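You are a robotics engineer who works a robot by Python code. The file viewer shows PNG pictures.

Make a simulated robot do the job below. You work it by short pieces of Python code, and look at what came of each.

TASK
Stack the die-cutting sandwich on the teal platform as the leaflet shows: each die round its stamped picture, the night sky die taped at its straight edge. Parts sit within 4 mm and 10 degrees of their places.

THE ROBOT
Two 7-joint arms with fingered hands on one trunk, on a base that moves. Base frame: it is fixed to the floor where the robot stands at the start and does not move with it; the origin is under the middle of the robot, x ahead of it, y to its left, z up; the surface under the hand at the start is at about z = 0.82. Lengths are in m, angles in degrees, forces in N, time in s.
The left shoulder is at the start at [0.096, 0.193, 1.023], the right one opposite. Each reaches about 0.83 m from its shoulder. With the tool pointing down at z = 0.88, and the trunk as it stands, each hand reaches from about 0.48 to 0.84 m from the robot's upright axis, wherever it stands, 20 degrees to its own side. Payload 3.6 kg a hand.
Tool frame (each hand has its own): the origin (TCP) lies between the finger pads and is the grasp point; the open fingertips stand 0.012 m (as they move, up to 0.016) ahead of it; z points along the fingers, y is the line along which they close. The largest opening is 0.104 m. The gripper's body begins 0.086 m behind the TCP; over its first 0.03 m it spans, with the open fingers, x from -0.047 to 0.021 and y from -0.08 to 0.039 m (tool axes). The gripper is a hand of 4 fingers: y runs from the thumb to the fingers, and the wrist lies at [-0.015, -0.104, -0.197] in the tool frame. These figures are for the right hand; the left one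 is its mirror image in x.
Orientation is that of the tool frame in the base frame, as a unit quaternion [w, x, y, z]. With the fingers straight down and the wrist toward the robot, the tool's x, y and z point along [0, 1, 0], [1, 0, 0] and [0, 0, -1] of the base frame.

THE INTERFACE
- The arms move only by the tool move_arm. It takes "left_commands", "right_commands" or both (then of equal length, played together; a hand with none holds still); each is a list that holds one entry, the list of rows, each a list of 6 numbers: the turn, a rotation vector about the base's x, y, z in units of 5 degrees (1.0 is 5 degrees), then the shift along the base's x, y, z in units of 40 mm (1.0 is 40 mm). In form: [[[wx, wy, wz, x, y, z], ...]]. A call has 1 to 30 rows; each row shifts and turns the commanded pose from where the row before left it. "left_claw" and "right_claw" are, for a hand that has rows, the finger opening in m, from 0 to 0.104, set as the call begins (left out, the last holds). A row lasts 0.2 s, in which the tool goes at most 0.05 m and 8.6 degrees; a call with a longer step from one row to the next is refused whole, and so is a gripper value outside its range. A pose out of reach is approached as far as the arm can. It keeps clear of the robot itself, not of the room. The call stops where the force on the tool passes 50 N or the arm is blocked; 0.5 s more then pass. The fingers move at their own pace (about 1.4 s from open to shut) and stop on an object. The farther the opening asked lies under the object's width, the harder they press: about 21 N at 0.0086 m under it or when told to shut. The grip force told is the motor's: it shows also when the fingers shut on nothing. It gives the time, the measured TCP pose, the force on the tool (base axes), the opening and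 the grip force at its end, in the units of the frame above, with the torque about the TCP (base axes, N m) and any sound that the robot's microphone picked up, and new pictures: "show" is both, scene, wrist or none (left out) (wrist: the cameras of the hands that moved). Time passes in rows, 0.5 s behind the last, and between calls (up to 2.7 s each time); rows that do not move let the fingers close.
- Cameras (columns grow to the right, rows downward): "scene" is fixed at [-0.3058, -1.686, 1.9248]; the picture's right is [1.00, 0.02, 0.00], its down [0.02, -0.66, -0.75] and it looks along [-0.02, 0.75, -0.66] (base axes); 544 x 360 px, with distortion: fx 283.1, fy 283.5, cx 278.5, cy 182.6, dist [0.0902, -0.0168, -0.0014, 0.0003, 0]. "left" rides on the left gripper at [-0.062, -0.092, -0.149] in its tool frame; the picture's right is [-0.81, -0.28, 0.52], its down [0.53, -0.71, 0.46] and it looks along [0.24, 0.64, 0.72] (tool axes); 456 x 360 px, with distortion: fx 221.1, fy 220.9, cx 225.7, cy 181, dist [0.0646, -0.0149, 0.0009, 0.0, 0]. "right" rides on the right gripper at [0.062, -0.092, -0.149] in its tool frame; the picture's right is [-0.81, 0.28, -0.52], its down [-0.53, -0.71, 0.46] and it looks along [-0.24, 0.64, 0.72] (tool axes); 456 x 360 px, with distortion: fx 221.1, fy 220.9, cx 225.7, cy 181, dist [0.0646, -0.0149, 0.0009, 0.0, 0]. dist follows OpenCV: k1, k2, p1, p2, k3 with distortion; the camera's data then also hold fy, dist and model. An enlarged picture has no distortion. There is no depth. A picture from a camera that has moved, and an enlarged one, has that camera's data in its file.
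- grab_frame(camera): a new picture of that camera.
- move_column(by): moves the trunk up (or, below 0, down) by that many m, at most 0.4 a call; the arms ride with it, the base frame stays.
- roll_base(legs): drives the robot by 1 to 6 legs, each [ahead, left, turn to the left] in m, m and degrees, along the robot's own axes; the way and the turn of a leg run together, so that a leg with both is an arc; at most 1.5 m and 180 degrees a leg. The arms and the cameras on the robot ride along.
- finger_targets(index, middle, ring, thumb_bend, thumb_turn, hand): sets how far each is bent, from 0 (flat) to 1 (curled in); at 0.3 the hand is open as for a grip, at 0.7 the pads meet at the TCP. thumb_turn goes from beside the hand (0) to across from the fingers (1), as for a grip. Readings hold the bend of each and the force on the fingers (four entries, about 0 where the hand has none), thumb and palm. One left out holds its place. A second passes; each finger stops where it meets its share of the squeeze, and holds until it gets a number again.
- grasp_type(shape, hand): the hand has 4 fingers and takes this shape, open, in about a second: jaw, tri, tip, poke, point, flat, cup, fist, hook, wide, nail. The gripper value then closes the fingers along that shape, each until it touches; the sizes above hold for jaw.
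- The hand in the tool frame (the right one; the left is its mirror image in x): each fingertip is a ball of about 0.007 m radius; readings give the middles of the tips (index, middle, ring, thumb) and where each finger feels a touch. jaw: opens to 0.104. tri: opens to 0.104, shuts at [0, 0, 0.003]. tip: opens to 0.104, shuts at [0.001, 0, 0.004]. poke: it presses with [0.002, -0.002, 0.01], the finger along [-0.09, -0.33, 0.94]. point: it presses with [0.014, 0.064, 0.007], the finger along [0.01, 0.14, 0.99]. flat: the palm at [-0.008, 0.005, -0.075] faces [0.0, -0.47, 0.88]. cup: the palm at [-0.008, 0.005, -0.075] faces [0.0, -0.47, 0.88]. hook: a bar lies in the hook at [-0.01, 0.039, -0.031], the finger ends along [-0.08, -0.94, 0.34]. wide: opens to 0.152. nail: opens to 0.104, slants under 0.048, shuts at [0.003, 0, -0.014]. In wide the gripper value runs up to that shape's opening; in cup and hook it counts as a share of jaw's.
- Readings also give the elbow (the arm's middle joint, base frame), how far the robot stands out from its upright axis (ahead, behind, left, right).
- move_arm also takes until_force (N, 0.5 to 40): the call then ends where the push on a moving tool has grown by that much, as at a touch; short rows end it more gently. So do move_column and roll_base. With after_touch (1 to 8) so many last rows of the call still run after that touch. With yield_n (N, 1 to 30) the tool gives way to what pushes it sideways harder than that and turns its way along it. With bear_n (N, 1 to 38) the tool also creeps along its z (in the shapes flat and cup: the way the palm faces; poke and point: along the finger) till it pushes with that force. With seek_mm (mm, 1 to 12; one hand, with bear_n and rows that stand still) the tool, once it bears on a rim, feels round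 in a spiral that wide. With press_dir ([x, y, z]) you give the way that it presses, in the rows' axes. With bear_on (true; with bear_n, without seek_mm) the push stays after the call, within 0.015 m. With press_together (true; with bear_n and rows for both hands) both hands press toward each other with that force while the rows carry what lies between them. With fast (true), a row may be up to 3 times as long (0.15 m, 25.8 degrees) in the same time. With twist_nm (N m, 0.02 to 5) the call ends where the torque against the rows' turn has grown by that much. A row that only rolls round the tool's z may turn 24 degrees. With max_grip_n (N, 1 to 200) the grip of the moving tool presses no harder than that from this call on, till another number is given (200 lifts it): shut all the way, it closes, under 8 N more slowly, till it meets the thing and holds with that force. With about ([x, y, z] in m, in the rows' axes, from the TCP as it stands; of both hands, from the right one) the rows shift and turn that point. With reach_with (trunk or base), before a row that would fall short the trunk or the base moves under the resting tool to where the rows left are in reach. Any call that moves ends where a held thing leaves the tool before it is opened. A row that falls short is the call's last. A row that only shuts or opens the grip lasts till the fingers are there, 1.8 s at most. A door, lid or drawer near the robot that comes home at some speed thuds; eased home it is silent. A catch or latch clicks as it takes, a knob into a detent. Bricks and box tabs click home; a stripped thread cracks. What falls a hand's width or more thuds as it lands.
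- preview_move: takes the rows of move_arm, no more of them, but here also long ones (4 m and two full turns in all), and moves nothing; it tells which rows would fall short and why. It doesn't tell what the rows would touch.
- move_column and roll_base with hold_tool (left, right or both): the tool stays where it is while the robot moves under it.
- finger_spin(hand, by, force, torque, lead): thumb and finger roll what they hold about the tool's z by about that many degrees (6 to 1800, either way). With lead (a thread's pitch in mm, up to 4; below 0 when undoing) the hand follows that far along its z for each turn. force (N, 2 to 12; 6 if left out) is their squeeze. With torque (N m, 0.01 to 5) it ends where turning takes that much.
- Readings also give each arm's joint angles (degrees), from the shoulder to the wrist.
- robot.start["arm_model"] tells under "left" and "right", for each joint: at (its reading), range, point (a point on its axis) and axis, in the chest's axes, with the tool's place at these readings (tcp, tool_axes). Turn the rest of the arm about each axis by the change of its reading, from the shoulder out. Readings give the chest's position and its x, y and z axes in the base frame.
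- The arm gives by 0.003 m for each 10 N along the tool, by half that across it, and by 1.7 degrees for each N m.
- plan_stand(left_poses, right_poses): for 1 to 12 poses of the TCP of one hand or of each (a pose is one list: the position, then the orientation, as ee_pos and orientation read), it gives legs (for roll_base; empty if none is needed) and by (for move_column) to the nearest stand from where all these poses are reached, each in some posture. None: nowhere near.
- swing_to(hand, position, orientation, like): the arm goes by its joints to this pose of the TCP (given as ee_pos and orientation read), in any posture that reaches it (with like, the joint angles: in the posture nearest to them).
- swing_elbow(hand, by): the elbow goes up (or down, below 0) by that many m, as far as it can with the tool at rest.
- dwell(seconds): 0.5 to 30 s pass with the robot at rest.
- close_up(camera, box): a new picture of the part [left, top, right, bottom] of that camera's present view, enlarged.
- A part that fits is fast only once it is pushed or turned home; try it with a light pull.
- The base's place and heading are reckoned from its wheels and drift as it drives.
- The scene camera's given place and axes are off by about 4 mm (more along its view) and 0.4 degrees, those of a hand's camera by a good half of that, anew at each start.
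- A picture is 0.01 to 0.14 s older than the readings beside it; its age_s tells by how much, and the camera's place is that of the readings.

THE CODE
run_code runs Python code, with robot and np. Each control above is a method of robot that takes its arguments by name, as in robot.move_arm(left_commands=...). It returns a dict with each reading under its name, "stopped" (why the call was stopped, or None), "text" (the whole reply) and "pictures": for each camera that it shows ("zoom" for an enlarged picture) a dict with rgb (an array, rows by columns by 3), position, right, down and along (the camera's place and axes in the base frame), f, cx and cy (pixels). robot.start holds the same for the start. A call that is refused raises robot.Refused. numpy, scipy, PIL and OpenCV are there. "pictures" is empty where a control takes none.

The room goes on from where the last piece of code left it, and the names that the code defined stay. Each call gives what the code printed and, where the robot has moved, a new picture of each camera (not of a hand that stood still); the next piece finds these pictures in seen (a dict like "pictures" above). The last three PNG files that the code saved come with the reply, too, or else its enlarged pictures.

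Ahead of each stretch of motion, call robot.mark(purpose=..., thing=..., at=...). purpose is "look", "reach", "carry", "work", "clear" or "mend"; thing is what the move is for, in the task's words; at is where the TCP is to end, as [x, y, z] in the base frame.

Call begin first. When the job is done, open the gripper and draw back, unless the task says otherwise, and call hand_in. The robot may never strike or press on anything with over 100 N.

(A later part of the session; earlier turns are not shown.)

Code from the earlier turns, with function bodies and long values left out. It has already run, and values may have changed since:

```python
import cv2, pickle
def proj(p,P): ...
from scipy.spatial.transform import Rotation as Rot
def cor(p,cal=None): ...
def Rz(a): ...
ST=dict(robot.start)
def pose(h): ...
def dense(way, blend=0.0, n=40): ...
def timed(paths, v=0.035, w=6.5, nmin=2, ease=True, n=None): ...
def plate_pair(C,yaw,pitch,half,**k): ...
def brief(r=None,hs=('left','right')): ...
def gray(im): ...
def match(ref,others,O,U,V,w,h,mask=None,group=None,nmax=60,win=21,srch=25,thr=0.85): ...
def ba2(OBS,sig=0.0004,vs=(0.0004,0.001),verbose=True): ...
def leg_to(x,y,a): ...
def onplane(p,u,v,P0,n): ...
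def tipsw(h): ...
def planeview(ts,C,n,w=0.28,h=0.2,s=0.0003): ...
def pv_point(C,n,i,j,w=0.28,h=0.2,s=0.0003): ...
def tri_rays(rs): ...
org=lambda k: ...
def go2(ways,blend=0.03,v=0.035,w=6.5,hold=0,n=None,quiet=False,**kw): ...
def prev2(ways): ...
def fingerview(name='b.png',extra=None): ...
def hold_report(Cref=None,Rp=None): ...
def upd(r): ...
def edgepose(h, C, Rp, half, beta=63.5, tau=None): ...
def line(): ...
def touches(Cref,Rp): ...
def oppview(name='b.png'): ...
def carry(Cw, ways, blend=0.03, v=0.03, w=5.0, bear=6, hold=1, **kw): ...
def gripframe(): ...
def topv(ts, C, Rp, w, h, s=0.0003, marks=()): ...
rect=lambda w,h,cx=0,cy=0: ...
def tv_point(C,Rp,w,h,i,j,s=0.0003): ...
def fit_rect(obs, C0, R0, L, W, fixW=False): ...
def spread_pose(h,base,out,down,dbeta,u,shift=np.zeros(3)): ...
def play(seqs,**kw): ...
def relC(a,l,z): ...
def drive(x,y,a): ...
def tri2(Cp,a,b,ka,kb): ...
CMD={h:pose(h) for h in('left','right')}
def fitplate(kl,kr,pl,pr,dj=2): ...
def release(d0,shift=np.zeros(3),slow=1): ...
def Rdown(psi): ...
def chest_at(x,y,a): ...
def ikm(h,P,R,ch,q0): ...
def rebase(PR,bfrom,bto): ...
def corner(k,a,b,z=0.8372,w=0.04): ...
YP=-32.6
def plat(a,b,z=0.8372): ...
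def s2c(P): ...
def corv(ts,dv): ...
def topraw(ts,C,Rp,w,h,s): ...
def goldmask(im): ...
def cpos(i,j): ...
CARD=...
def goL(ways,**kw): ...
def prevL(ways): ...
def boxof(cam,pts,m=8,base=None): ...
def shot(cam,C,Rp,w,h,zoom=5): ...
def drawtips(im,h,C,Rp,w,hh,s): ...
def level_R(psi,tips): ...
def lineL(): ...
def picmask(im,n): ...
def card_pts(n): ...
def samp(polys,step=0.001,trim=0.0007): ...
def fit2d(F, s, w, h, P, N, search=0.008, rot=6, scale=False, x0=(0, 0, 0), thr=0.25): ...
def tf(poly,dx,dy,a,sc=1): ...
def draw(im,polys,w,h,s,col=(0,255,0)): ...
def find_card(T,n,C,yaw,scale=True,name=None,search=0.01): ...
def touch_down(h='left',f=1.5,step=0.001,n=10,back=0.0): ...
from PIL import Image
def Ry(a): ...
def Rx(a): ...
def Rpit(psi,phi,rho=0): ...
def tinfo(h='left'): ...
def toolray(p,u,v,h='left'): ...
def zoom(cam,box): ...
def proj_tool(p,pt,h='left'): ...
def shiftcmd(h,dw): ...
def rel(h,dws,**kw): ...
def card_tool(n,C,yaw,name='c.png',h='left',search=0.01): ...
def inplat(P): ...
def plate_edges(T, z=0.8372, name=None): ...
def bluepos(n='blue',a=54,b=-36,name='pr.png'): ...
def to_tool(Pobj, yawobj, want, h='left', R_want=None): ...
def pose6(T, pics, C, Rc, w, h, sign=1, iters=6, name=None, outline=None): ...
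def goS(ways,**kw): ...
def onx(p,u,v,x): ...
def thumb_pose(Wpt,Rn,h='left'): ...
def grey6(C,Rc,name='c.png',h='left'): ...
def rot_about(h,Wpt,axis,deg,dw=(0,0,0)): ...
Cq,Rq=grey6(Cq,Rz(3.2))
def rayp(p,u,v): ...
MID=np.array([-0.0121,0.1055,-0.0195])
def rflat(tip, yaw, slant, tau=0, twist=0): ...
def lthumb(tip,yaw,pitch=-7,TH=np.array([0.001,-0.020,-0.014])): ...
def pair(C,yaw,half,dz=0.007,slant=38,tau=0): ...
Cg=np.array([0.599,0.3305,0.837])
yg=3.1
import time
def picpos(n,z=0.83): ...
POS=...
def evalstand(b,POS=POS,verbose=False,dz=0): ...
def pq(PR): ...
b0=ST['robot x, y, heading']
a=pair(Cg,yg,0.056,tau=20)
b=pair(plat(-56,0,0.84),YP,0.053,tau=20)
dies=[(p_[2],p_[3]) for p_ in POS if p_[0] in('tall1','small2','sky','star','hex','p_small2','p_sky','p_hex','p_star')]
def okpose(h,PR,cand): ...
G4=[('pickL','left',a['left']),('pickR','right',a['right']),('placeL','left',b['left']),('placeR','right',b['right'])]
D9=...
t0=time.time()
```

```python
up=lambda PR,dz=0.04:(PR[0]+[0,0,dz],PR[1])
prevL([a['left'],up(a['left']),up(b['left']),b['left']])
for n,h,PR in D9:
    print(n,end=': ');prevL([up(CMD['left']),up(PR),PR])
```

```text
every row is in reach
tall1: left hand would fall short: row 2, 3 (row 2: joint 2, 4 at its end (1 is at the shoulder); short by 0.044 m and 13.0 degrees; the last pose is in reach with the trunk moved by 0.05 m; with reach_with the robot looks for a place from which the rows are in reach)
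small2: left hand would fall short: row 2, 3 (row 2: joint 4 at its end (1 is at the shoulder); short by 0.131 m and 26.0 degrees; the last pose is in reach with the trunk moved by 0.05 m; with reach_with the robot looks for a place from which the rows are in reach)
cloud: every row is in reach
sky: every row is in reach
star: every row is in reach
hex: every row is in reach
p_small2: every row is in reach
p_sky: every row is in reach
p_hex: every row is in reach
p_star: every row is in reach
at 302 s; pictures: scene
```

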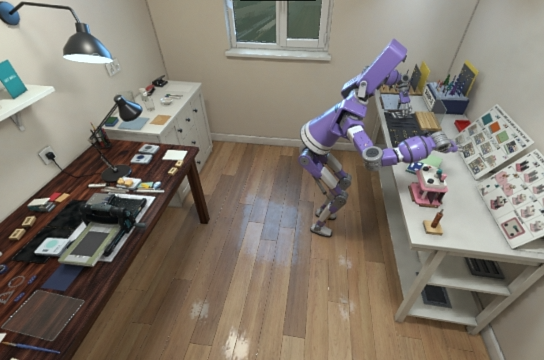

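```python
assert pose('left')[0][2]>0.86
OBS=dict(pose=pose('right'),base=list(ST['robot x, y, heading']),q=list(ST['right_joint angles']))
robot.mark(purpose='reach',thing='grey card',at=list(map(float,a['right'][0])))
r=upd(robot.grasp_type(shape='nail',hand='left'));tinfo()
r=upd(robot.roll_base(legs=[[0,0,16]],hold_tool='left'));print(r['stopped']);brief()
for h in CMD: CMD[h]=pose(h)
Cq,Rq=grey6(Cq,Rz(3.1))
```

```text
t 302.5 pos [0.5945, 0.3339, 0.8627] F [-1.1, 0.4, 0.6] open 0.0983 grip 0.1 ff [0.1, 0.0, 0.1, 0.1, 0.0, 0.1]
   tips mm [[0.6, 59.7, 0.9], [10.0, -2.9, -41.8], [25.0, -7.2, -48.4], [-0.1, -59.4, 1.5]] z [0.8647 0.9052 0.9132 0.8584]
   touch-tip (tool mm) [None, None, None, None]
None
left pos [0.5944, 0.334, 0.8632] F [-0.4, -0.4, 0.3] open 0.0983 grip 0.1 ff [0.1, 0.0, 0.0, 0.0, 0.0, 0.1] 
   q [89.5, 63.5, -50.4, 62.4, 112.9, -87.2, -93.0] elbow [0.2972, 0.3966, 1.0535]
right pos [0.6045, -0.3071, 1.0263] F [-0.9, 0.4, 0.8] open 0.0001 grip 0.1 ff [0.0, 0.0, 0.1, 0.0, 0.0, 0.0] 
   q [104.8, 65.4, -55.6, 94.1, 108.6, -65.1, -4.8] elbow [0.2731, -0.5307, 1.0927]
clock 305.4 base [0.0607, -0.0618, -1.3] chest [0.1193, -0.0623, 1.1311]
pose [0.5995 0.3295 0.8376] ypr [ 3.02 -0.06  0.15] good 0.83
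thumb rel card [-5.6 63.6 20.7] index [ -4.4 -53.5  26.4] middle [-1.7 10.5 73.1]
left edge z 0.8377 right edge z 0.8374
at 305 s; pictures: scene, right, left, c.png
```

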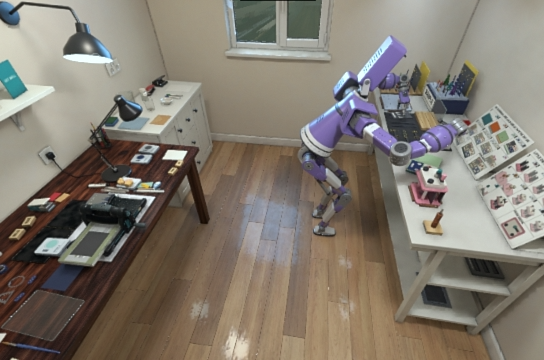

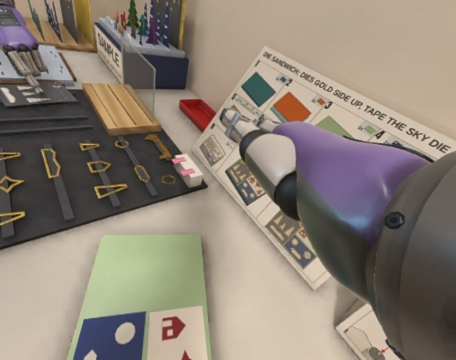

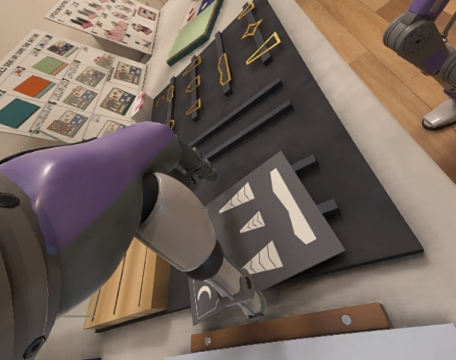

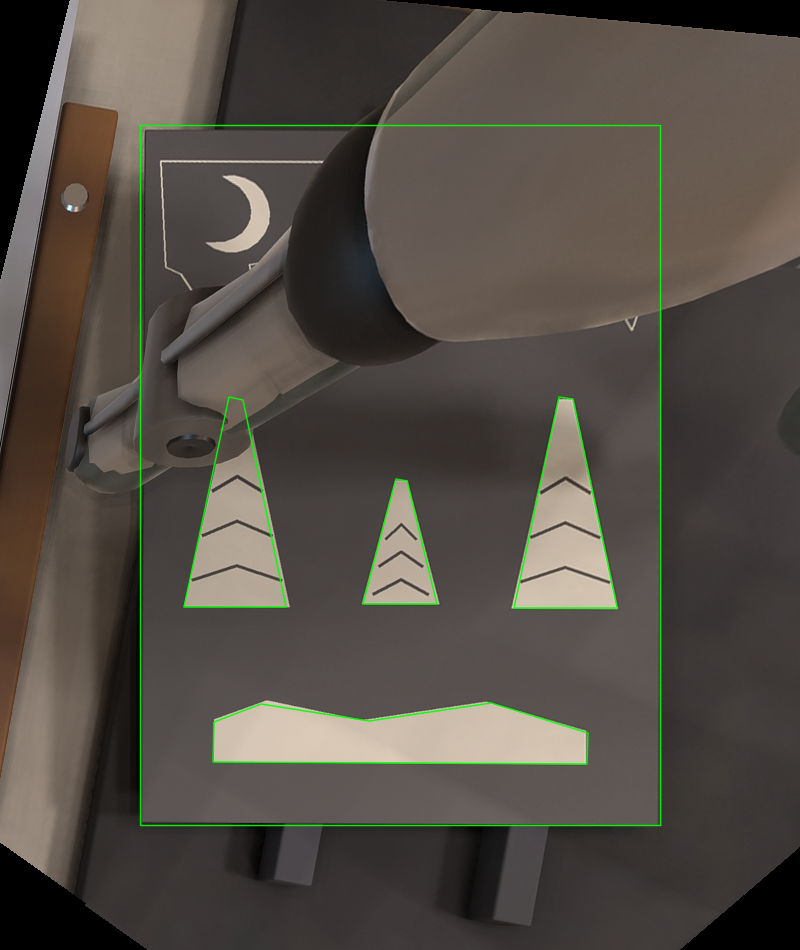

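```python
RING=np.array([-0.033,0.0982,-0.0235])
def pair(C,yaw,hl,hr=None,dzl=0.007,dzr=0.0055,slant=38,tau=20.5):
    Rc=Rz(yaw);C=np.array(C);hr=hl if hr is None else hr
    return {'left':lthumb(C+Rc@[0,hl,dzl],yaw),'right':rflat(C+Rc@[0.011,-hr,dzr],yaw,slant,tau)}
Cg=Cq.copy();Cg[2]=0.837;yg=3.05
w2=pair(Cg,yg,0.058,0.066,0.022,0.024)
w1=pair(Cg,yg,0.058,0.17,0.045,0.09)
ways=[w1,w2]
prev2(ways+[pair(Cg,yg,0.052,0.05)])
PTS=np.array([MID,RING,[0.0118,0.0961,-0.0238],[0.041,0.0575,-0.0469],[0.062,-0.092,-0.149],[-0.015,-0.104,-0.197]])
path=timed([dense([CMD['right'],w1['right'],w2['right']],0.04)],0.04,7)[0];q=ST['right_joint angles'];ch=(np.array(ST['chest position']),np.array(ST['chest axes']).T)
for P,R in path[::3]+[path[-1]]:
    q,e,m,pts=ikm('right',P,R,ch,q);W=P+PTS@R.T
    print(np.round(q),'%.3f'%e,'mid',np.round(W[0],2),'cam',np.round(W[4],2),'wr',np.round(W[5],2),'el',np.round(pts[3],2))
print(len(path))
```

```text
every row is in reach
[ 93.  60. -38.  94. 101. -73.  -3.] 0.000 mid [ 0.7  -0.27  1.06] cam [ 0.5  -0.36  1.17] wr [ 0.54 -0.45  1.19] el [ 0.29 -0.52  1.06]
[ 95.  54. -40.  95.  98. -74.  17.] 0.000 mid [ 0.71 -0.23  1.04] cam [ 0.52 -0.32  1.18] wr [ 0.55 -0.4   1.18] el [ 0.31 -0.5   1.05]
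[ 96.  47. -43.  96.  95. -73.  42.] 0.000 mid [ 0.71 -0.17  1.02] cam [ 0.55 -0.26  1.19] wr [ 0.56 -0.34  1.17] el [ 0.34 -0.48  1.04]
[ 95.  40. -46.  97.  93. -70.  67.] 0.000 mid [ 0.7  -0.11  0.99] cam [ 0.58 -0.2   1.19] wr [ 0.57 -0.29  1.15] el [ 0.36 -0.44  1.03]
[ 94.  32. -48.  98.  88. -65.  91.] 0.000 mid [ 0.69 -0.04  0.96] cam [ 0.61 -0.15  1.17] wr [ 0.57 -0.22  1.13] el [ 0.38 -0.41  1.01]
[ 91.  22. -49.  97.  80. -60. 116.] 0.000 mid [0.66 0.04 0.94] cam [ 0.62 -0.1   1.15] wr [ 0.56 -0.16  1.11] el [ 0.39 -0.36  0.98]
[ 83.   7. -45.  95.  65. -61. 138.] 0.000 mid [0.63 0.12 0.93] cam [ 0.62 -0.04  1.12] wr [ 0.54 -0.08  1.09] el [ 0.39 -0.28  0.94]
[ 77. -10. -45.  82.  51. -55. 142.] 0.000 mid [0.62 0.23 0.88] cam [0.61 0.06 1.06] wr [0.53 0.02 1.04] el [ 0.36 -0.19  0.92]
[ 77. -15. -48.  74.  49. -50. 140.] 0.000 mid [0.61 0.26 0.86] cam [0.61 0.09 1.04] wr [0.53 0.05 1.02] el [ 0.36 -0.16  0.93]
24
at 305 s; pictures: scene
```

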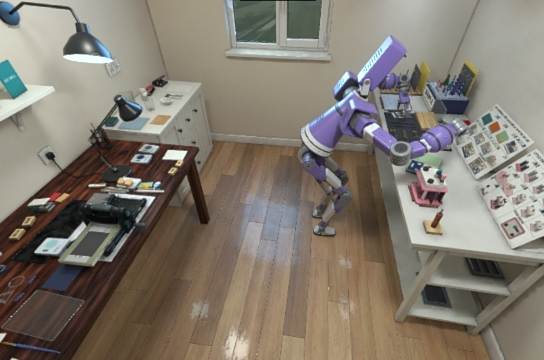

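```python
robot.mark(purpose='reach',thing='grey card',at=list(map(float,w2['right'][0])))
w1['left']=w2['left']
r=go2([w1],v=0.04,w=7,left_claw=0.025,max_grip_n=25);brief(r);tinfo()
```

```text
left rows 20 err mm [0.9 0.6 0.4] deg [ 0.23  0.07 -0.18]
right rows 20 err mm [1.4 1.  2.1] deg [-0.22  0.13 -0.24]
left pos [0.5975, 0.3664, 0.8479] F [0.2, 0.6, -0.4] open 0.0256 grip 0.0 ff [0.0, 0.0, 0.0, 0.0, 0.0, 0.0] 
   q [99.7, 51.1, -53.3, 29.8, 108.0, -102.4, -107.0] elbow [0.3559, 0.3528, 1.056]
right pos [0.6024, 0.1591, 1.0354] F [-0.2, -0.6, -0.3] open 0.0001 grip 0.1 ff [0.0, 0.0, 0.1, 0.0, 0.1, 0.1] 
   q [105.9, 14.7, -76.4, 93.4, 73.5, -33.0, 164.5] elbow [0.4332, -0.3129, 1.0422]
clock 310.0 base [0.0607, -0.0618, -1.3] chest [0.1209, -0.0609, 1.1282]
t 310.0 pos [0.5975, 0.3664, 0.8479] F [0.2, 0.6, -0.4] open 0.0256 grip 0.0 ff [0.0, 0.0, 0.0, 0.0, 0.0, 0.0]
   tips mm [[-2.3, 20.3, -14.0], [8.7, -3.2, -47.0], [24.7, -6.7, -54.9], [-2.6, -20.3, -15.3]] z [0.8642 0.8942 0.9016 0.8607]
   touch-tip (tool mm) [None, None, None, None]
at 310 s; pictures: scene, right, left
```

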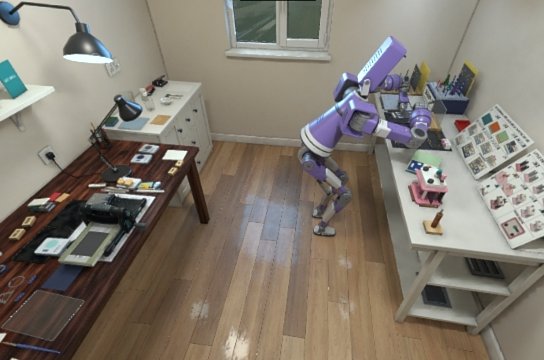

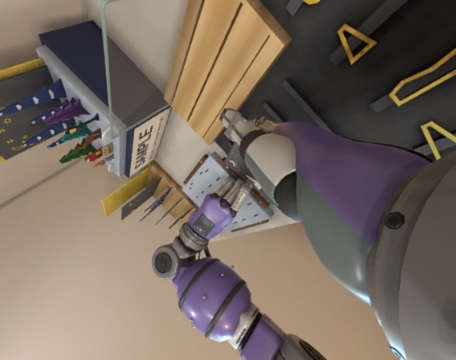

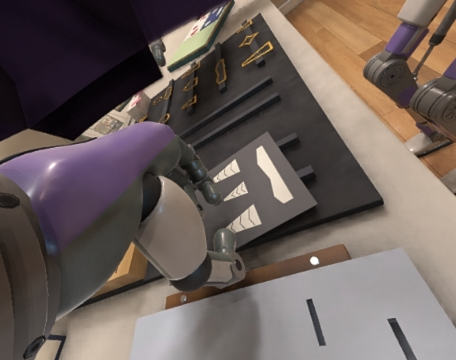

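```python
r=go2([{'right':w2['right']}],v=0.03,w=6);brief(r)
def rep(C,Rc):
    print('L thumb',np.round((tipsw('left')[3]-C)@Rc*1000,1),'L index',np.round((tipsw('left')[0]-C)@Rc*1000,1),'R mid',np.round((tipsw('right')[1]-C)@Rc*1000,1),'R ring',np.round((tipsw('right')[2]-C)@Rc*1000,1))
Cq,Rq=grey6(Cq,Rz(3.1));rep(Cq,Rq)
pr=zoom('right',[190,90,300,177]);Image.fromarray(pr['rgb']).resize((912,720),Image.LANCZOS).save('z.png')
```

```text
right rows 6 err mm [ 0.6  0.8 -1.3] deg [-0.09 -0.06 -0.07]
left pos [0.5974, 0.3664, 0.8478] F [-0.5, -0.4, 0.0] open 0.0256 grip 0.0 ff [0.0, 0.0, 0.1, 0.0, 0.0, 0.0] 
   q [99.6, 51.0, -53.3, 29.6, 108.0, -102.4, -107.1] elbow [0.357, 0.3512, 1.0578]
right pos [0.596, 0.2627, 0.966] F [0.9, 0.6, 0.5] open 0.0001 grip 0.0 ff [0.0, 0.0, 0.0, 0.0, 0.1, 0.0] 
   q [99.9, -3.7, -80.8, 74.4, 64.5, -26.6, 164.5] elbow [0.4252, -0.2151, 1.0088]
clock 311.7 base [0.0607, -0.0618, -1.3] chest [0.121, -0.0619, 1.1304]
pose [0.6007 0.3296 0.8373] ypr [ 2.91 -0.02  0.02] good 0.74
thumb rel card [-4.  58.9 23.3] index [-3.7 18.4 26.8] middle [ 7.3 45.6 56.8]
left edge z 0.8373 right edge z 0.8373
L thumb [-4.  58.9 23.3] L index [-3.7 18.4 26.8] R mid [ 10.7 -65.5  22.4] R ring [-11.8 -66.1  22.5]
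at 312 s; pictures: scene, right, c.png, z.png
```

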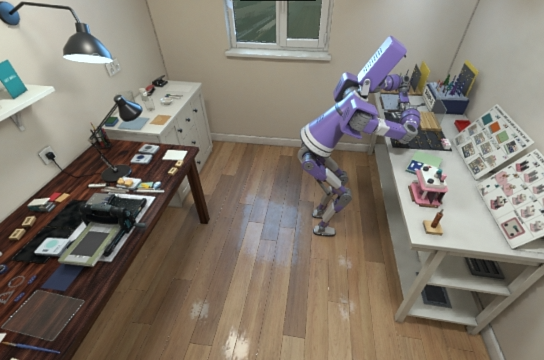

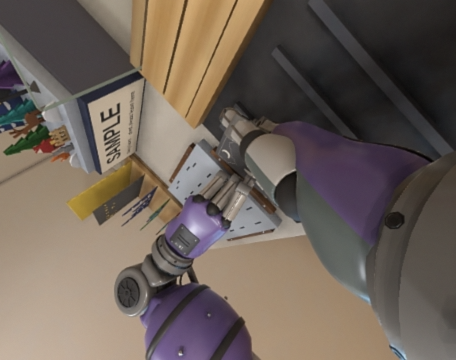

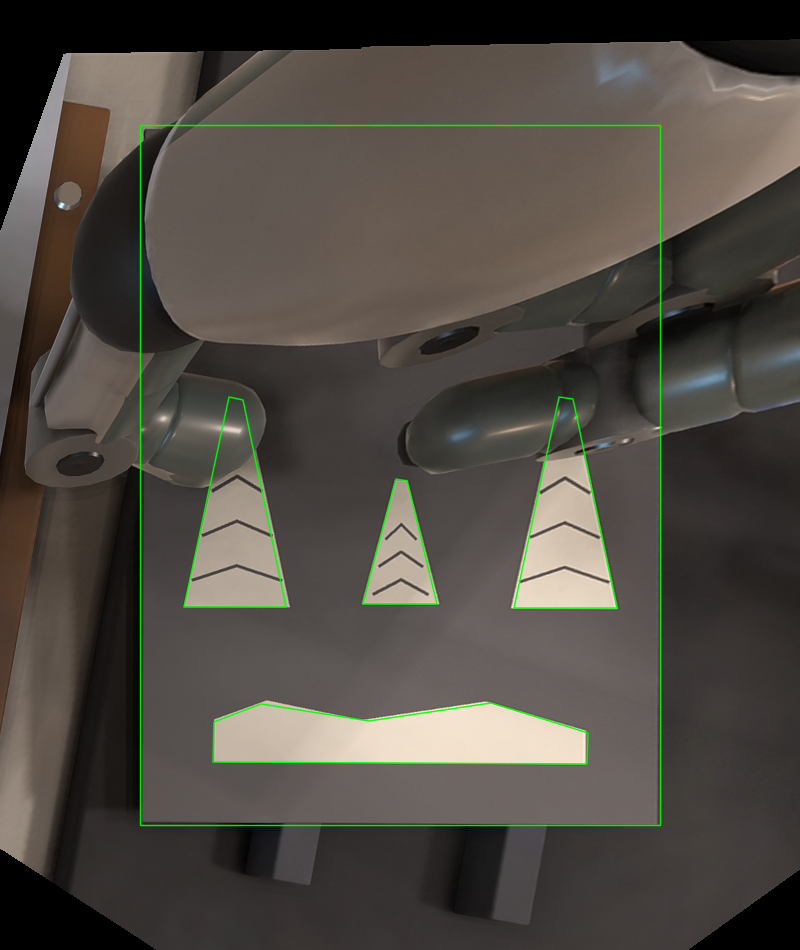

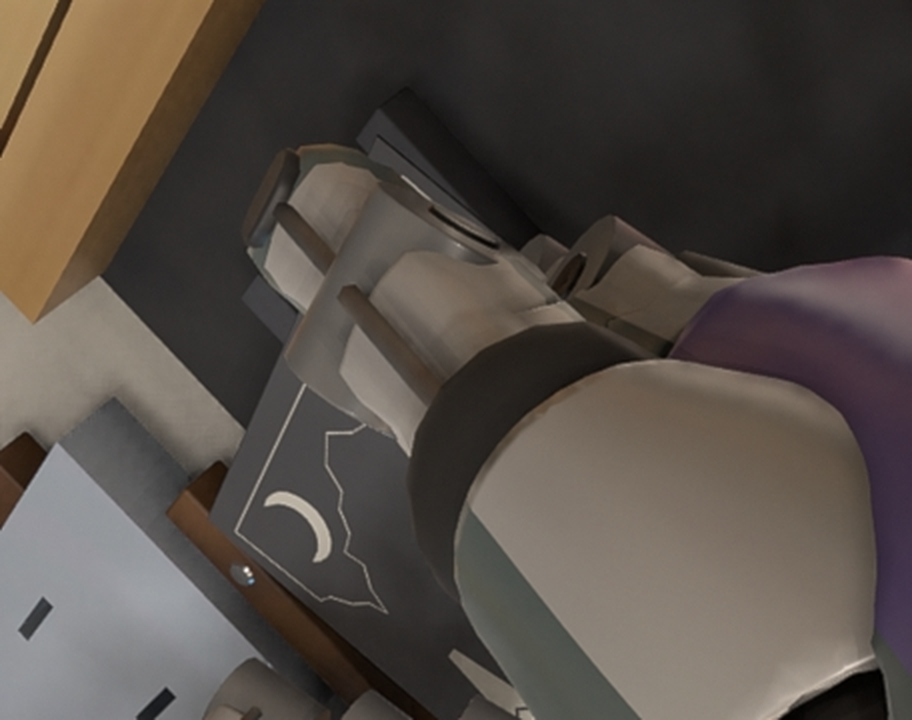

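```python
Cg=Cq.copy();yg=2.95;Rc=Rz(yg)
dl=Cg+Rc@[0,0.058,0.0062]-tipsw('left')[3];dr=Cg+Rc@[0,-0.060,0.0055]-tipsw('right')[1:3].mean(0)
r=go2([{'left':(CMD['left'][0]+dl,CMD['left'][1]),'right':(CMD['right'][0]+dr,CMD['right'][1])}],n=4);line()
T=shot('left',Cq,Rc,0.17,0.16,zoom=5)
Cq,Rq=pose6(T,CARD['grey']['pics'],Cq,Rc,0.19,0.17,iters=8,name='c.png',outline=rect(0.104,0.14));rep(Cq,Rq)
p=zoom('left',[185,130,261,190]);im=np.array(Image.fromarray(p['rgb']).resize((912,720),Image.LANCZOS))
for t in tipsw('right')[1:3]:
    c,w_=proj(cor(p),t);cv2.circle(im,(int(c[0]*2),int(c[1]*2)),int(0.0064*p['f']/w_*2),(255,0,255),1,cv2.LINE_AA)
Image.fromarray(im).save('z.png')
```

```text
left rows 4 err mm [ 0.6 -0.5  1.5] deg [ 0.23  0.07 -0.18]
right rows 4 err mm [-0.5  0.3 -0.1] deg [-0.24  0.04 -0.17]
313.0 | l y364.6 F[0.2, 1.3, -0.4] i(-2.3,20.3,-14.0) 0.0N m(8.7,-3.2,-47.0) 0.0N r0.1 | r y268.1 F[0.6, 0.4, 0.6] i(11.8,96.1,-23.8) 0.0N m(-12.1,105.5,-19.5) 0.1N r0.1 
pose [0.6007 0.3289 0.8385] ypr [ 2.79 -0.15  0.41] good 0.87
L thumb [-0.4 57.6  5.9] L index [-0.  17.2  9.7] R mid [ 10.1 -59.6   5.8] R ring [-12.4 -60.2   6.1]
at 313 s; pictures: scene, right, left, c.png, z.png
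```

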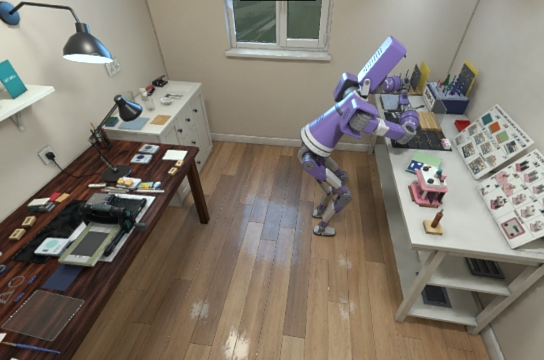

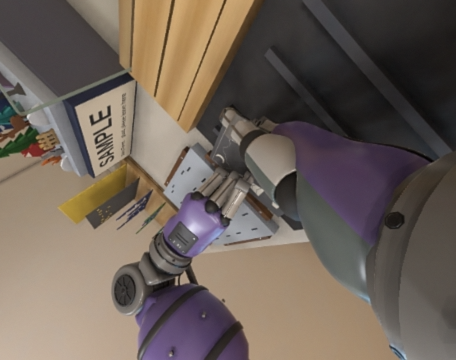

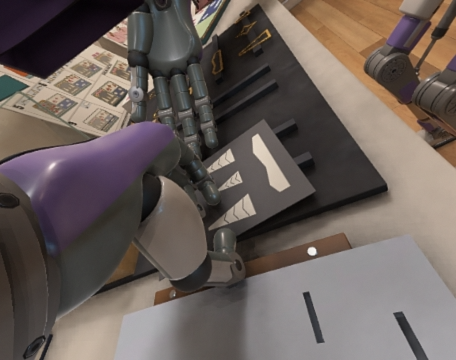

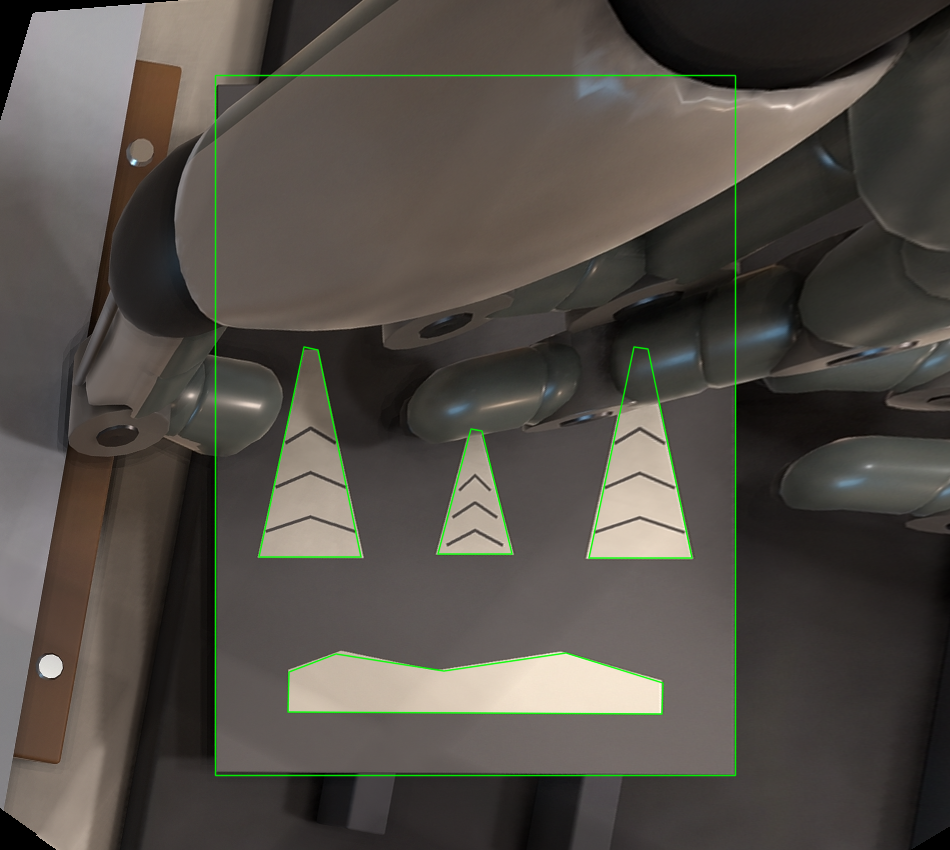

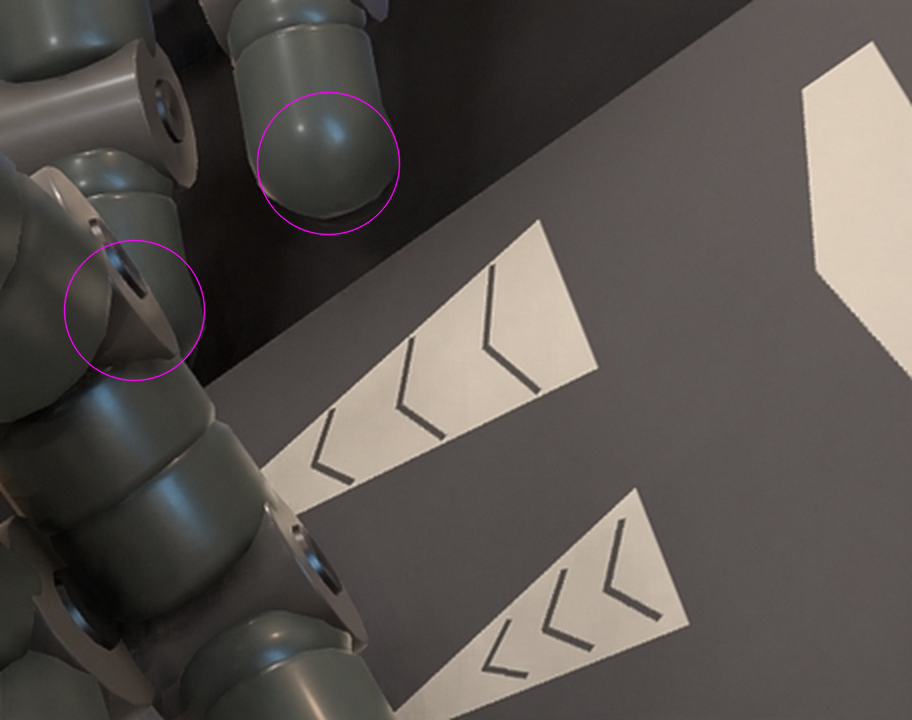

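```python
def rel2(dl,dr,n=3,hold=0,**kw):
    rl=[[0,0,0]+list(np.array(dl)/n/0.04)]*n+[[0.]*6]*hold;rr_=[[0,0,0]+list(np.array(dr)/n/0.04)]*n+[[0.]*6]*hold
    r=upd(robot.move_arm(left_commands=[rl],right_commands=[rr_],**kw));shiftcmd('left',dl);shiftcmd('right',dr)
    if r['stopped']:
        print('STOPPED',r['stopped'])
        for h in CMD: CMD[h]=pose(h)
    return r
def both(Rc):
    print('t %.1f'%ST['clock'])
    for h,ids in(('left',(0,3)),('right',(1,2))):
        P,R=pose(h);tc=ST.get(h+'_touch') or [None]*4;tp=np.array(ST[h+'_fingertips'])
        print(' ',h,'F',np.round(np.array(ST[h+'_contact_force'])@Rc,1),'ff',ST[h+'_finger forces'],'touch-tip',[None if tc[i] is None else np.round((R@(np.array(tc[i])-tp[i]))@Rc*1000,1).tolist() for i in ids])
    print('  gap %.1f'%(((tipsw('left')[3]-tipsw('right')[1:3].mean(0))@Rc)[1]*1000))
def look2(name='c.png'):
    global Cq,Rq
    T=shot('left',Cq,Rq,0.17,0.16,zoom=5)
    Cq,Rq=pose6(T,CARD['grey']['pics'],Cq,Rq,0.19,0.17,iters=8,name=name,outline=rect(0.104,0.14));rep(Cq,Rq)
robot.mark(purpose='reach',thing='grey card',at=list(map(float,pose('right')[0]+Rc@[0,0.01,-0.002])))
rl=[Rc@[0,0,-0.001],Rc@[0,-0.001,0],Rc@[0,-0.001,0],Rc@[0,-0.001,0],[0,0,0]];rr_=[Rc@[0.001,0.001,-0.0025],Rc@[0,0.003,0],Rc@[0,0.003,0],Rc@[0,0.002,0],[0,0,0]]
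mk=lambda L:[[0,0,0]+list(np.array(d)/0.04) for d in L]
r=upd(robot.move_arm(left_commands=[mk(rl)],right_commands=[mk(rr_)]));shiftcmd('left',np.sum(rl,0));shiftcmd('right',np.sum(rr_,0));print(r['stopped'])
both(Rc);look2()
```

```text
None
t 314.2
  left F [ 0.3 -0.6  0.7] ff [0.0, 0.0, 0.0, 0.0, 0.5, 0.0] touch-tip [None, [3.3, 28.6, -4.7]]
  right F [ 0.7  0.9 -0.1] ff [0.0, 0.0, 0.1, 0.0, 0.0, 0.1] touch-tip [None, None]
  gap 105.7
pose [0.6004 0.3337 0.84  ] ypr [ 3.77 -3.65 -1.12] good 0.40
L thumb [ 0.5 50.9  3.6] L index [ 0.4 10.4  6.2] R mid [ 12.1 -54.6  -0.4] R ring [-10.4 -54.8   1.1]
at 314 s; pictures: scene, right, c.png
```

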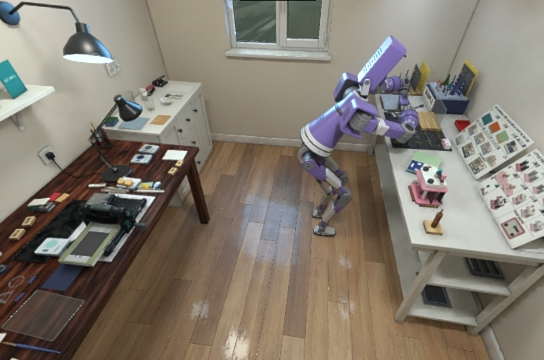

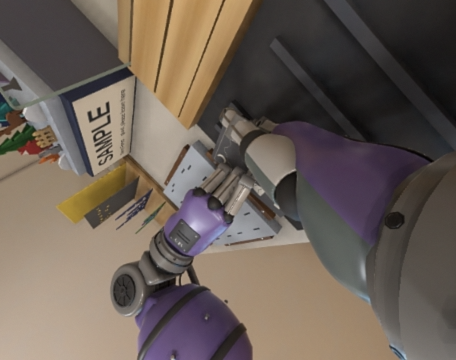

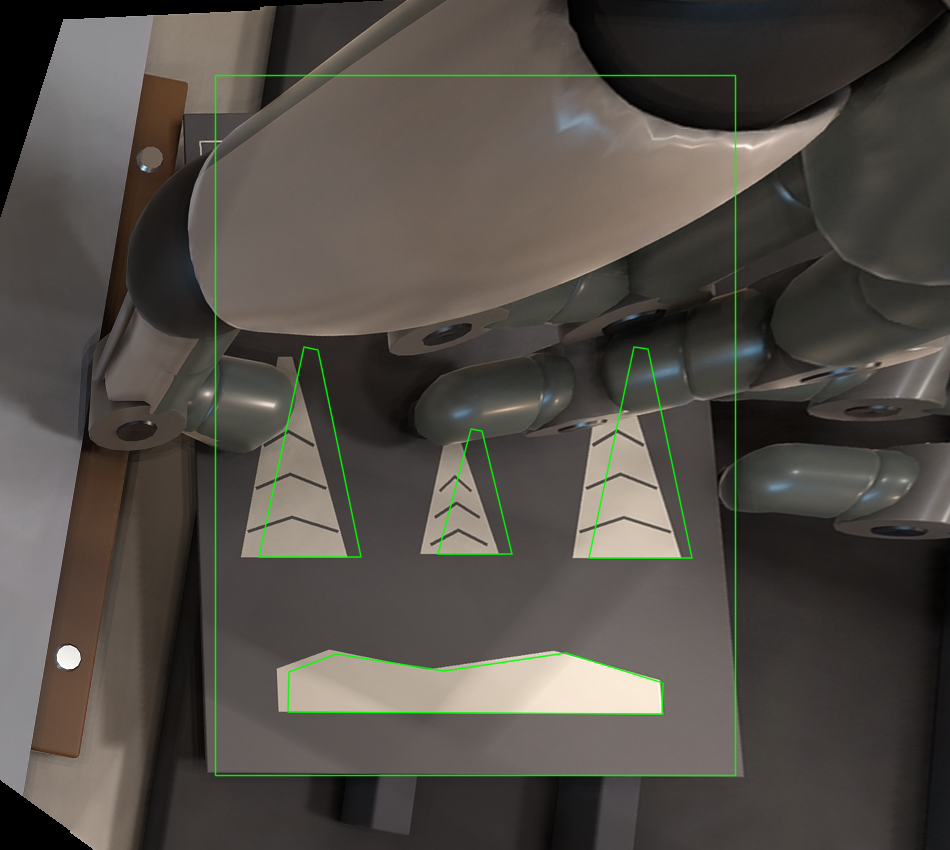

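```python
T=shot('left',Cq,Rc,0.17,0.16,zoom=5)
Pw,yw,im=find_card(T,'grey',[0.6005,0.336,0.8375],3.0)
Cq,Rq=Pw,Rz(yw);look2()
p=zoom('left',[195,215,271,275]);Image.fromarray(p['rgb']).resize((912,720),Image.LANCZOS).save('z.png')
print(ST['left_touch'],tipsw('left')[3]);P,R=pose('left');print(P+R@np.array(ST['left_touch'][3]))
```

```text
grey found [0.6001 0.3398 0.8413] yaw 3.67 scale 1.0308 good 0.60
pose [0.6003 0.3368 0.8384] ypr [ 3.58  0.11 -1.7 ] good 0.81
L thumb [ 0.1 47.8  5.7] L index [-0.1  7.2  7.8] R mid [ 12.1 -57.7   1.3] R ring [-10.4 -58.    1.4]
[None, None, None, [0.0007, -0.0493, -0.0139]] [0.5974 0.3847 0.8427]
[0.5993 0.4134 0.838 ]
at 314 s; pictures: c.png, z.png
```

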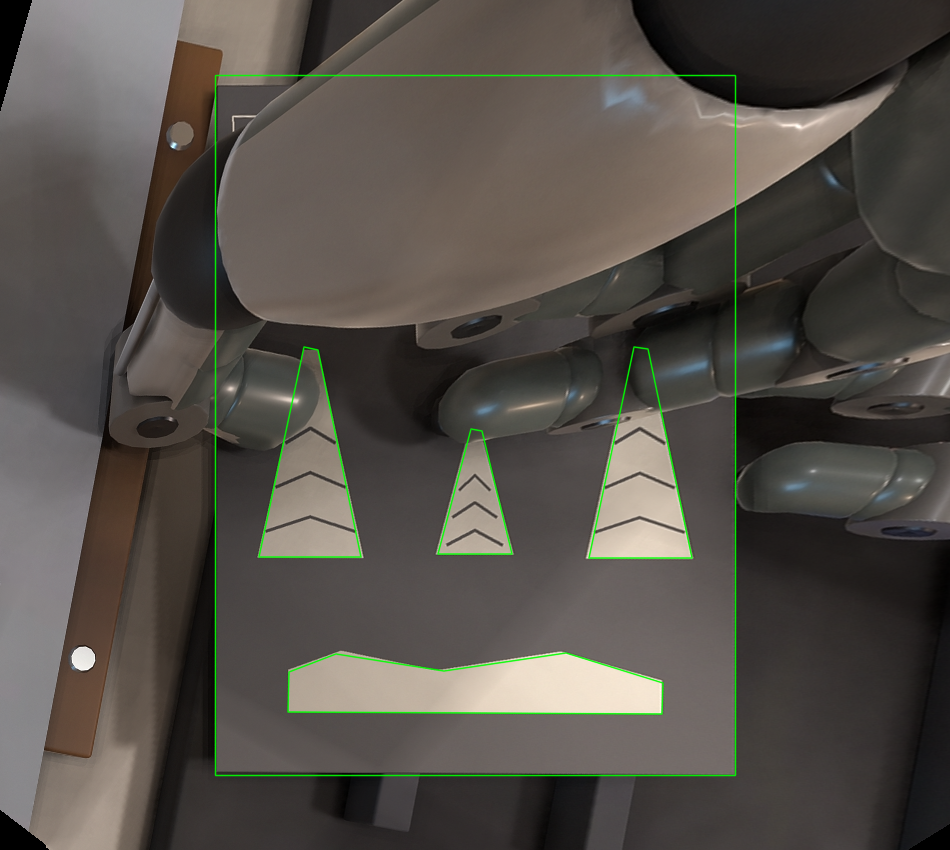

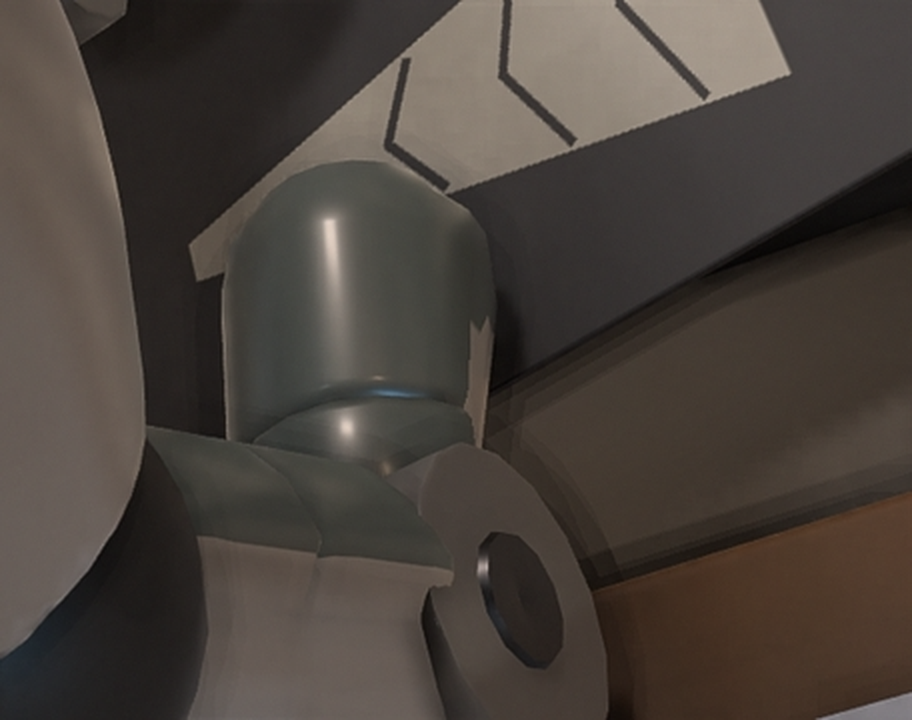

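```python
robot.mark(purpose='mend',thing='grey card',at=[0.598,0.358,0.84])
yg=3.5;Rc=Rz(yg);Cg=np.array([0.6003,0.3368,0.8375])
rel2([0,0,0.014],Rc@[0,-0.003,0],n=2)
THL=np.array([0.0,-0.036,-0.0077])
P,R=pose('left');Pn,Rn=lthumb(Cg+Rc@[0,0.0585,0.013],yg,-5,THL)
r=goS([(CMD['left'][0]+Pn-P,Rn@R.T@CMD['left'][1])],n=4,left_claw=0.057);tinfo()
Cq,Rq=Cg,Rc;look2()
```

```text
left rows 4 err mm [ 1.1  0.7 -1.1] deg [0.29 0.13 0.22]
t 316.1 pos [0.5996, 0.3578, 0.845] F [0.6, 0.4, 0.4] open 0.0572 grip 0.1 ff [0.1, 0.0, 0.0, 0.1, 0.0, 0.0]
   tips mm [[0.8, 35.8, -7.1], [8.7, -3.2, -47.0], [24.7, -6.7, -54.9], [0.1, -36.3, -8.2]] z [0.8552 0.8915 0.8991 0.85  ]
   touch-tip (tool mm) [None, None, None, None]
pose [0.6003 0.3356 0.838 ] ypr [ 3.59 -0.27  0.37] good 0.85
L thumb [ 0.8 59.2 11.6] L index [  1.7 -12.7  17.3] R mid [ 13.3 -59.6   4.2] R ring [ -9.2 -59.8   4.5]
at 316 s; pictures: scene, left, c.png
```

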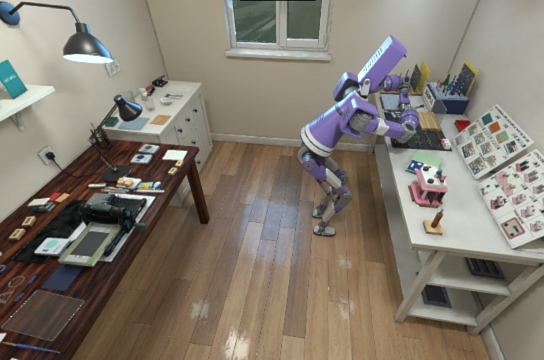

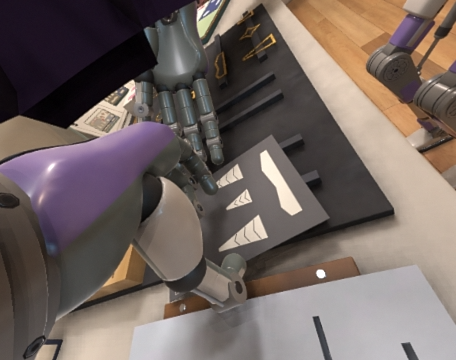

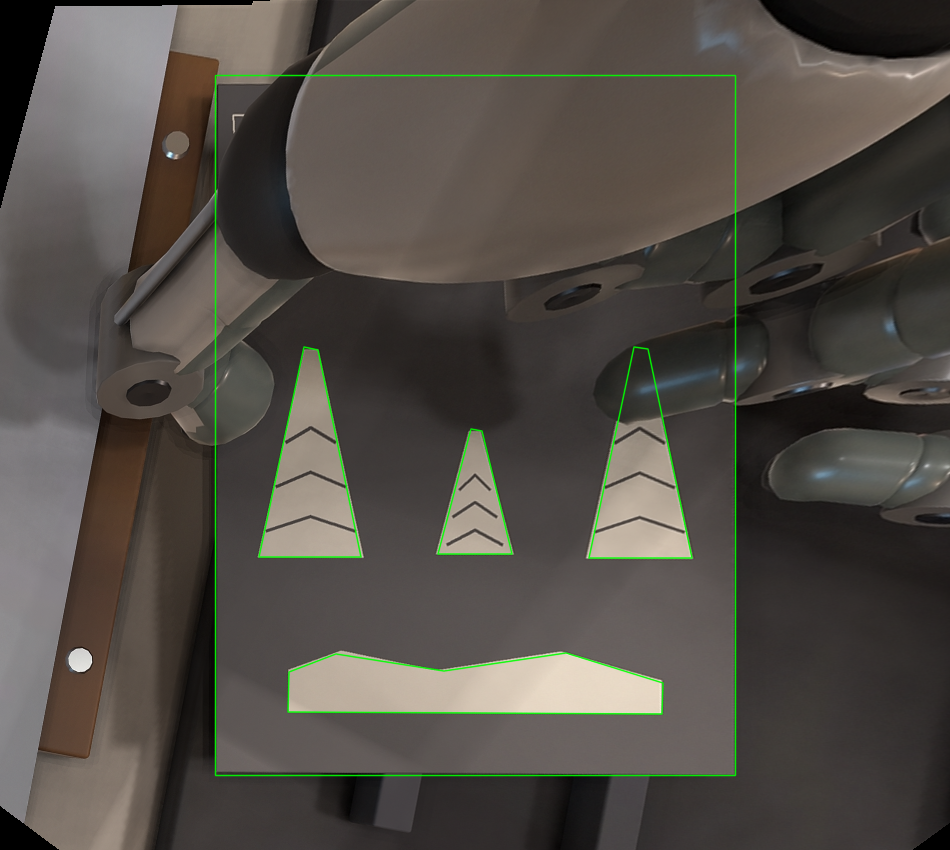

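```python
robot.mark(purpose='reach',thing='grey card',at=list(map(float,pose('left')[0]+Rc@[0,-0.014,-0.006])))
rl=[Rc@[0,0,-0.003],Rc@[0,0,-0.003],Rc@[0,-0.002,0],Rc@[0,-0.003,0],Rc@[0,-0.003,0],Rc@[0,-0.002,0]];rr_=[Rc@[-0.001,0,-0.0012]]+[[0,0,0]]*5
r=upd(robot.move_arm(left_commands=[mk(rl)],right_commands=[mk(rr_)]));shiftcmd('left',np.sum(rl,0));shiftcmd('right',np.sum(rr_,0));print(r['stopped'])
both(Rc)
T=shot('left',Cq,Rc,0.17,0.16,zoom=5);Pw,yw,im=find_card(T,'grey',Cq+Rc@[0,-0.003,0],3.5);Cq,Rq=Pw,Rz(yw);look2()
```

```text
None
t 317.6
  left F [0.2 0.4 0.1] ff [0.0, 0.0, 0.1, 0.0, 0.0, 0.0] touch-tip [None, None]
  right F [ 0.5  0.9 -0.9] ff [0.0, 0.0, 0.0, 0.1, 0.0, 0.1] touch-tip [None, None]
  gap 108.4
grey found [0.5993 0.3333 0.8392] yaw 3.07 scale 1.0087 good 0.62
pose [0.5994 0.333  0.8388] ypr [ 3.09 -0.09 -0.35] good 0.85
L thumb [ 0.8 51.1  7.3] L index [  2.4 -20.9  12.2] R mid [ 13.5 -57.    1.6] R ring [ -9.  -57.5   1.9]
at 318 s; pictures: scene, left, c.png
```

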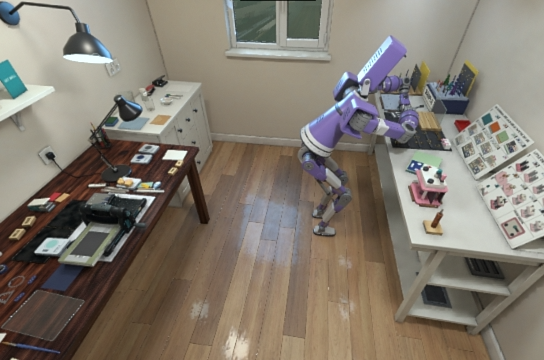

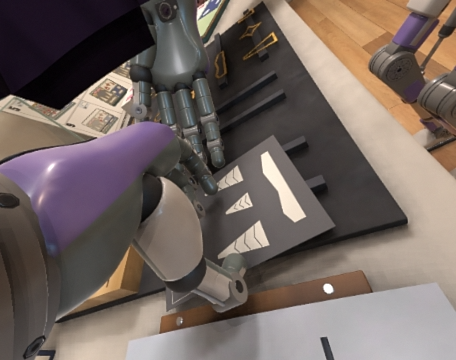

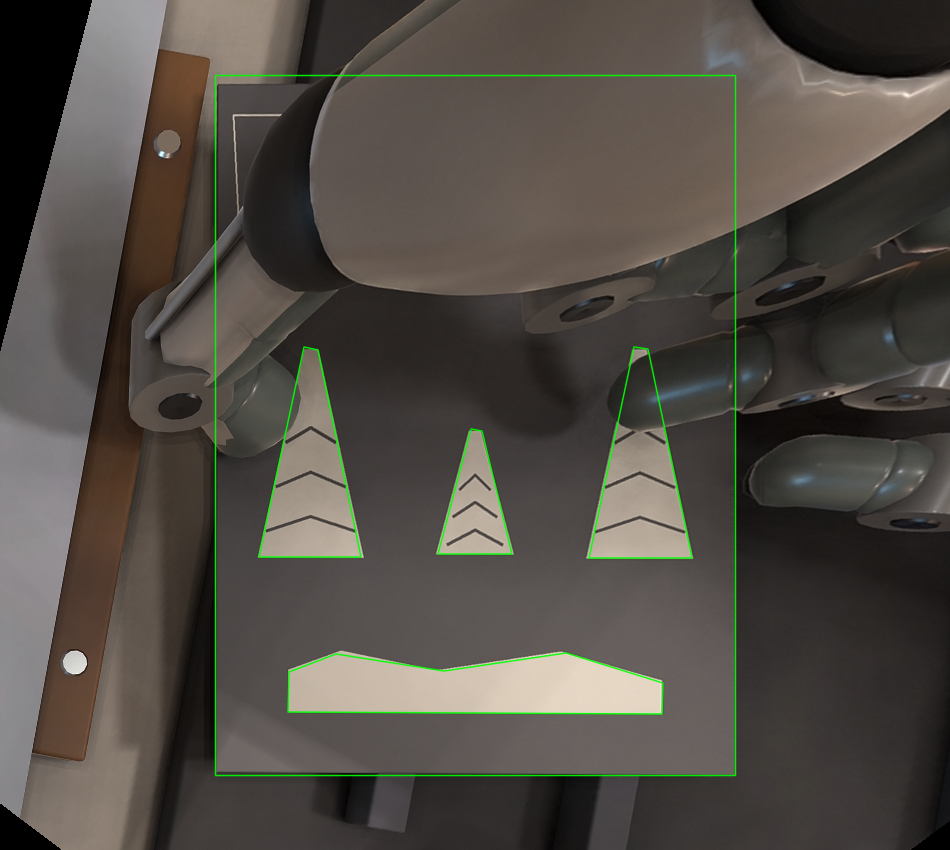

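```python
rel2(Rc@[0,-0.004,0],Rc@[-0.001,0.003,0.0012],n=4,hold=3);both(Rc)
T=shot('left',Cq,Rc,0.17,0.16,zoom=5);Pw,yw,im=find_card(T,'grey',Cq+Rc@[0,-0.003,0],3.1);Cq,Rq=Pw,Rz(yw);look2()
```

```text
t 319.1
  left F [-0.1  0.1  0.1] ff [0.1, 0.1, 0.0, 0.0, 0.0, 0.0] touch-tip [None, None]
  right F [0.  0.5 0.8] ff [0.0, 0.0, 0.0, 0.0, 0.0, 0.0] touch-tip [None, None]
  gap 103.2
grey found [0.5984 0.3371 0.8407] yaw 3.03 scale 1.0140 good 0.64
pose [0.5986 0.3351 0.8378] ypr [ 3.01  0.43 -2.19] good 0.84
L thumb [ 2.7 45.4  8. ] L index [  4.4 -26.6  10.7] R mid [ 11.5 -57.4   2. ] R ring [-11.  -57.9   2. ]
at 319 s; pictures: scene, left, c.png
```

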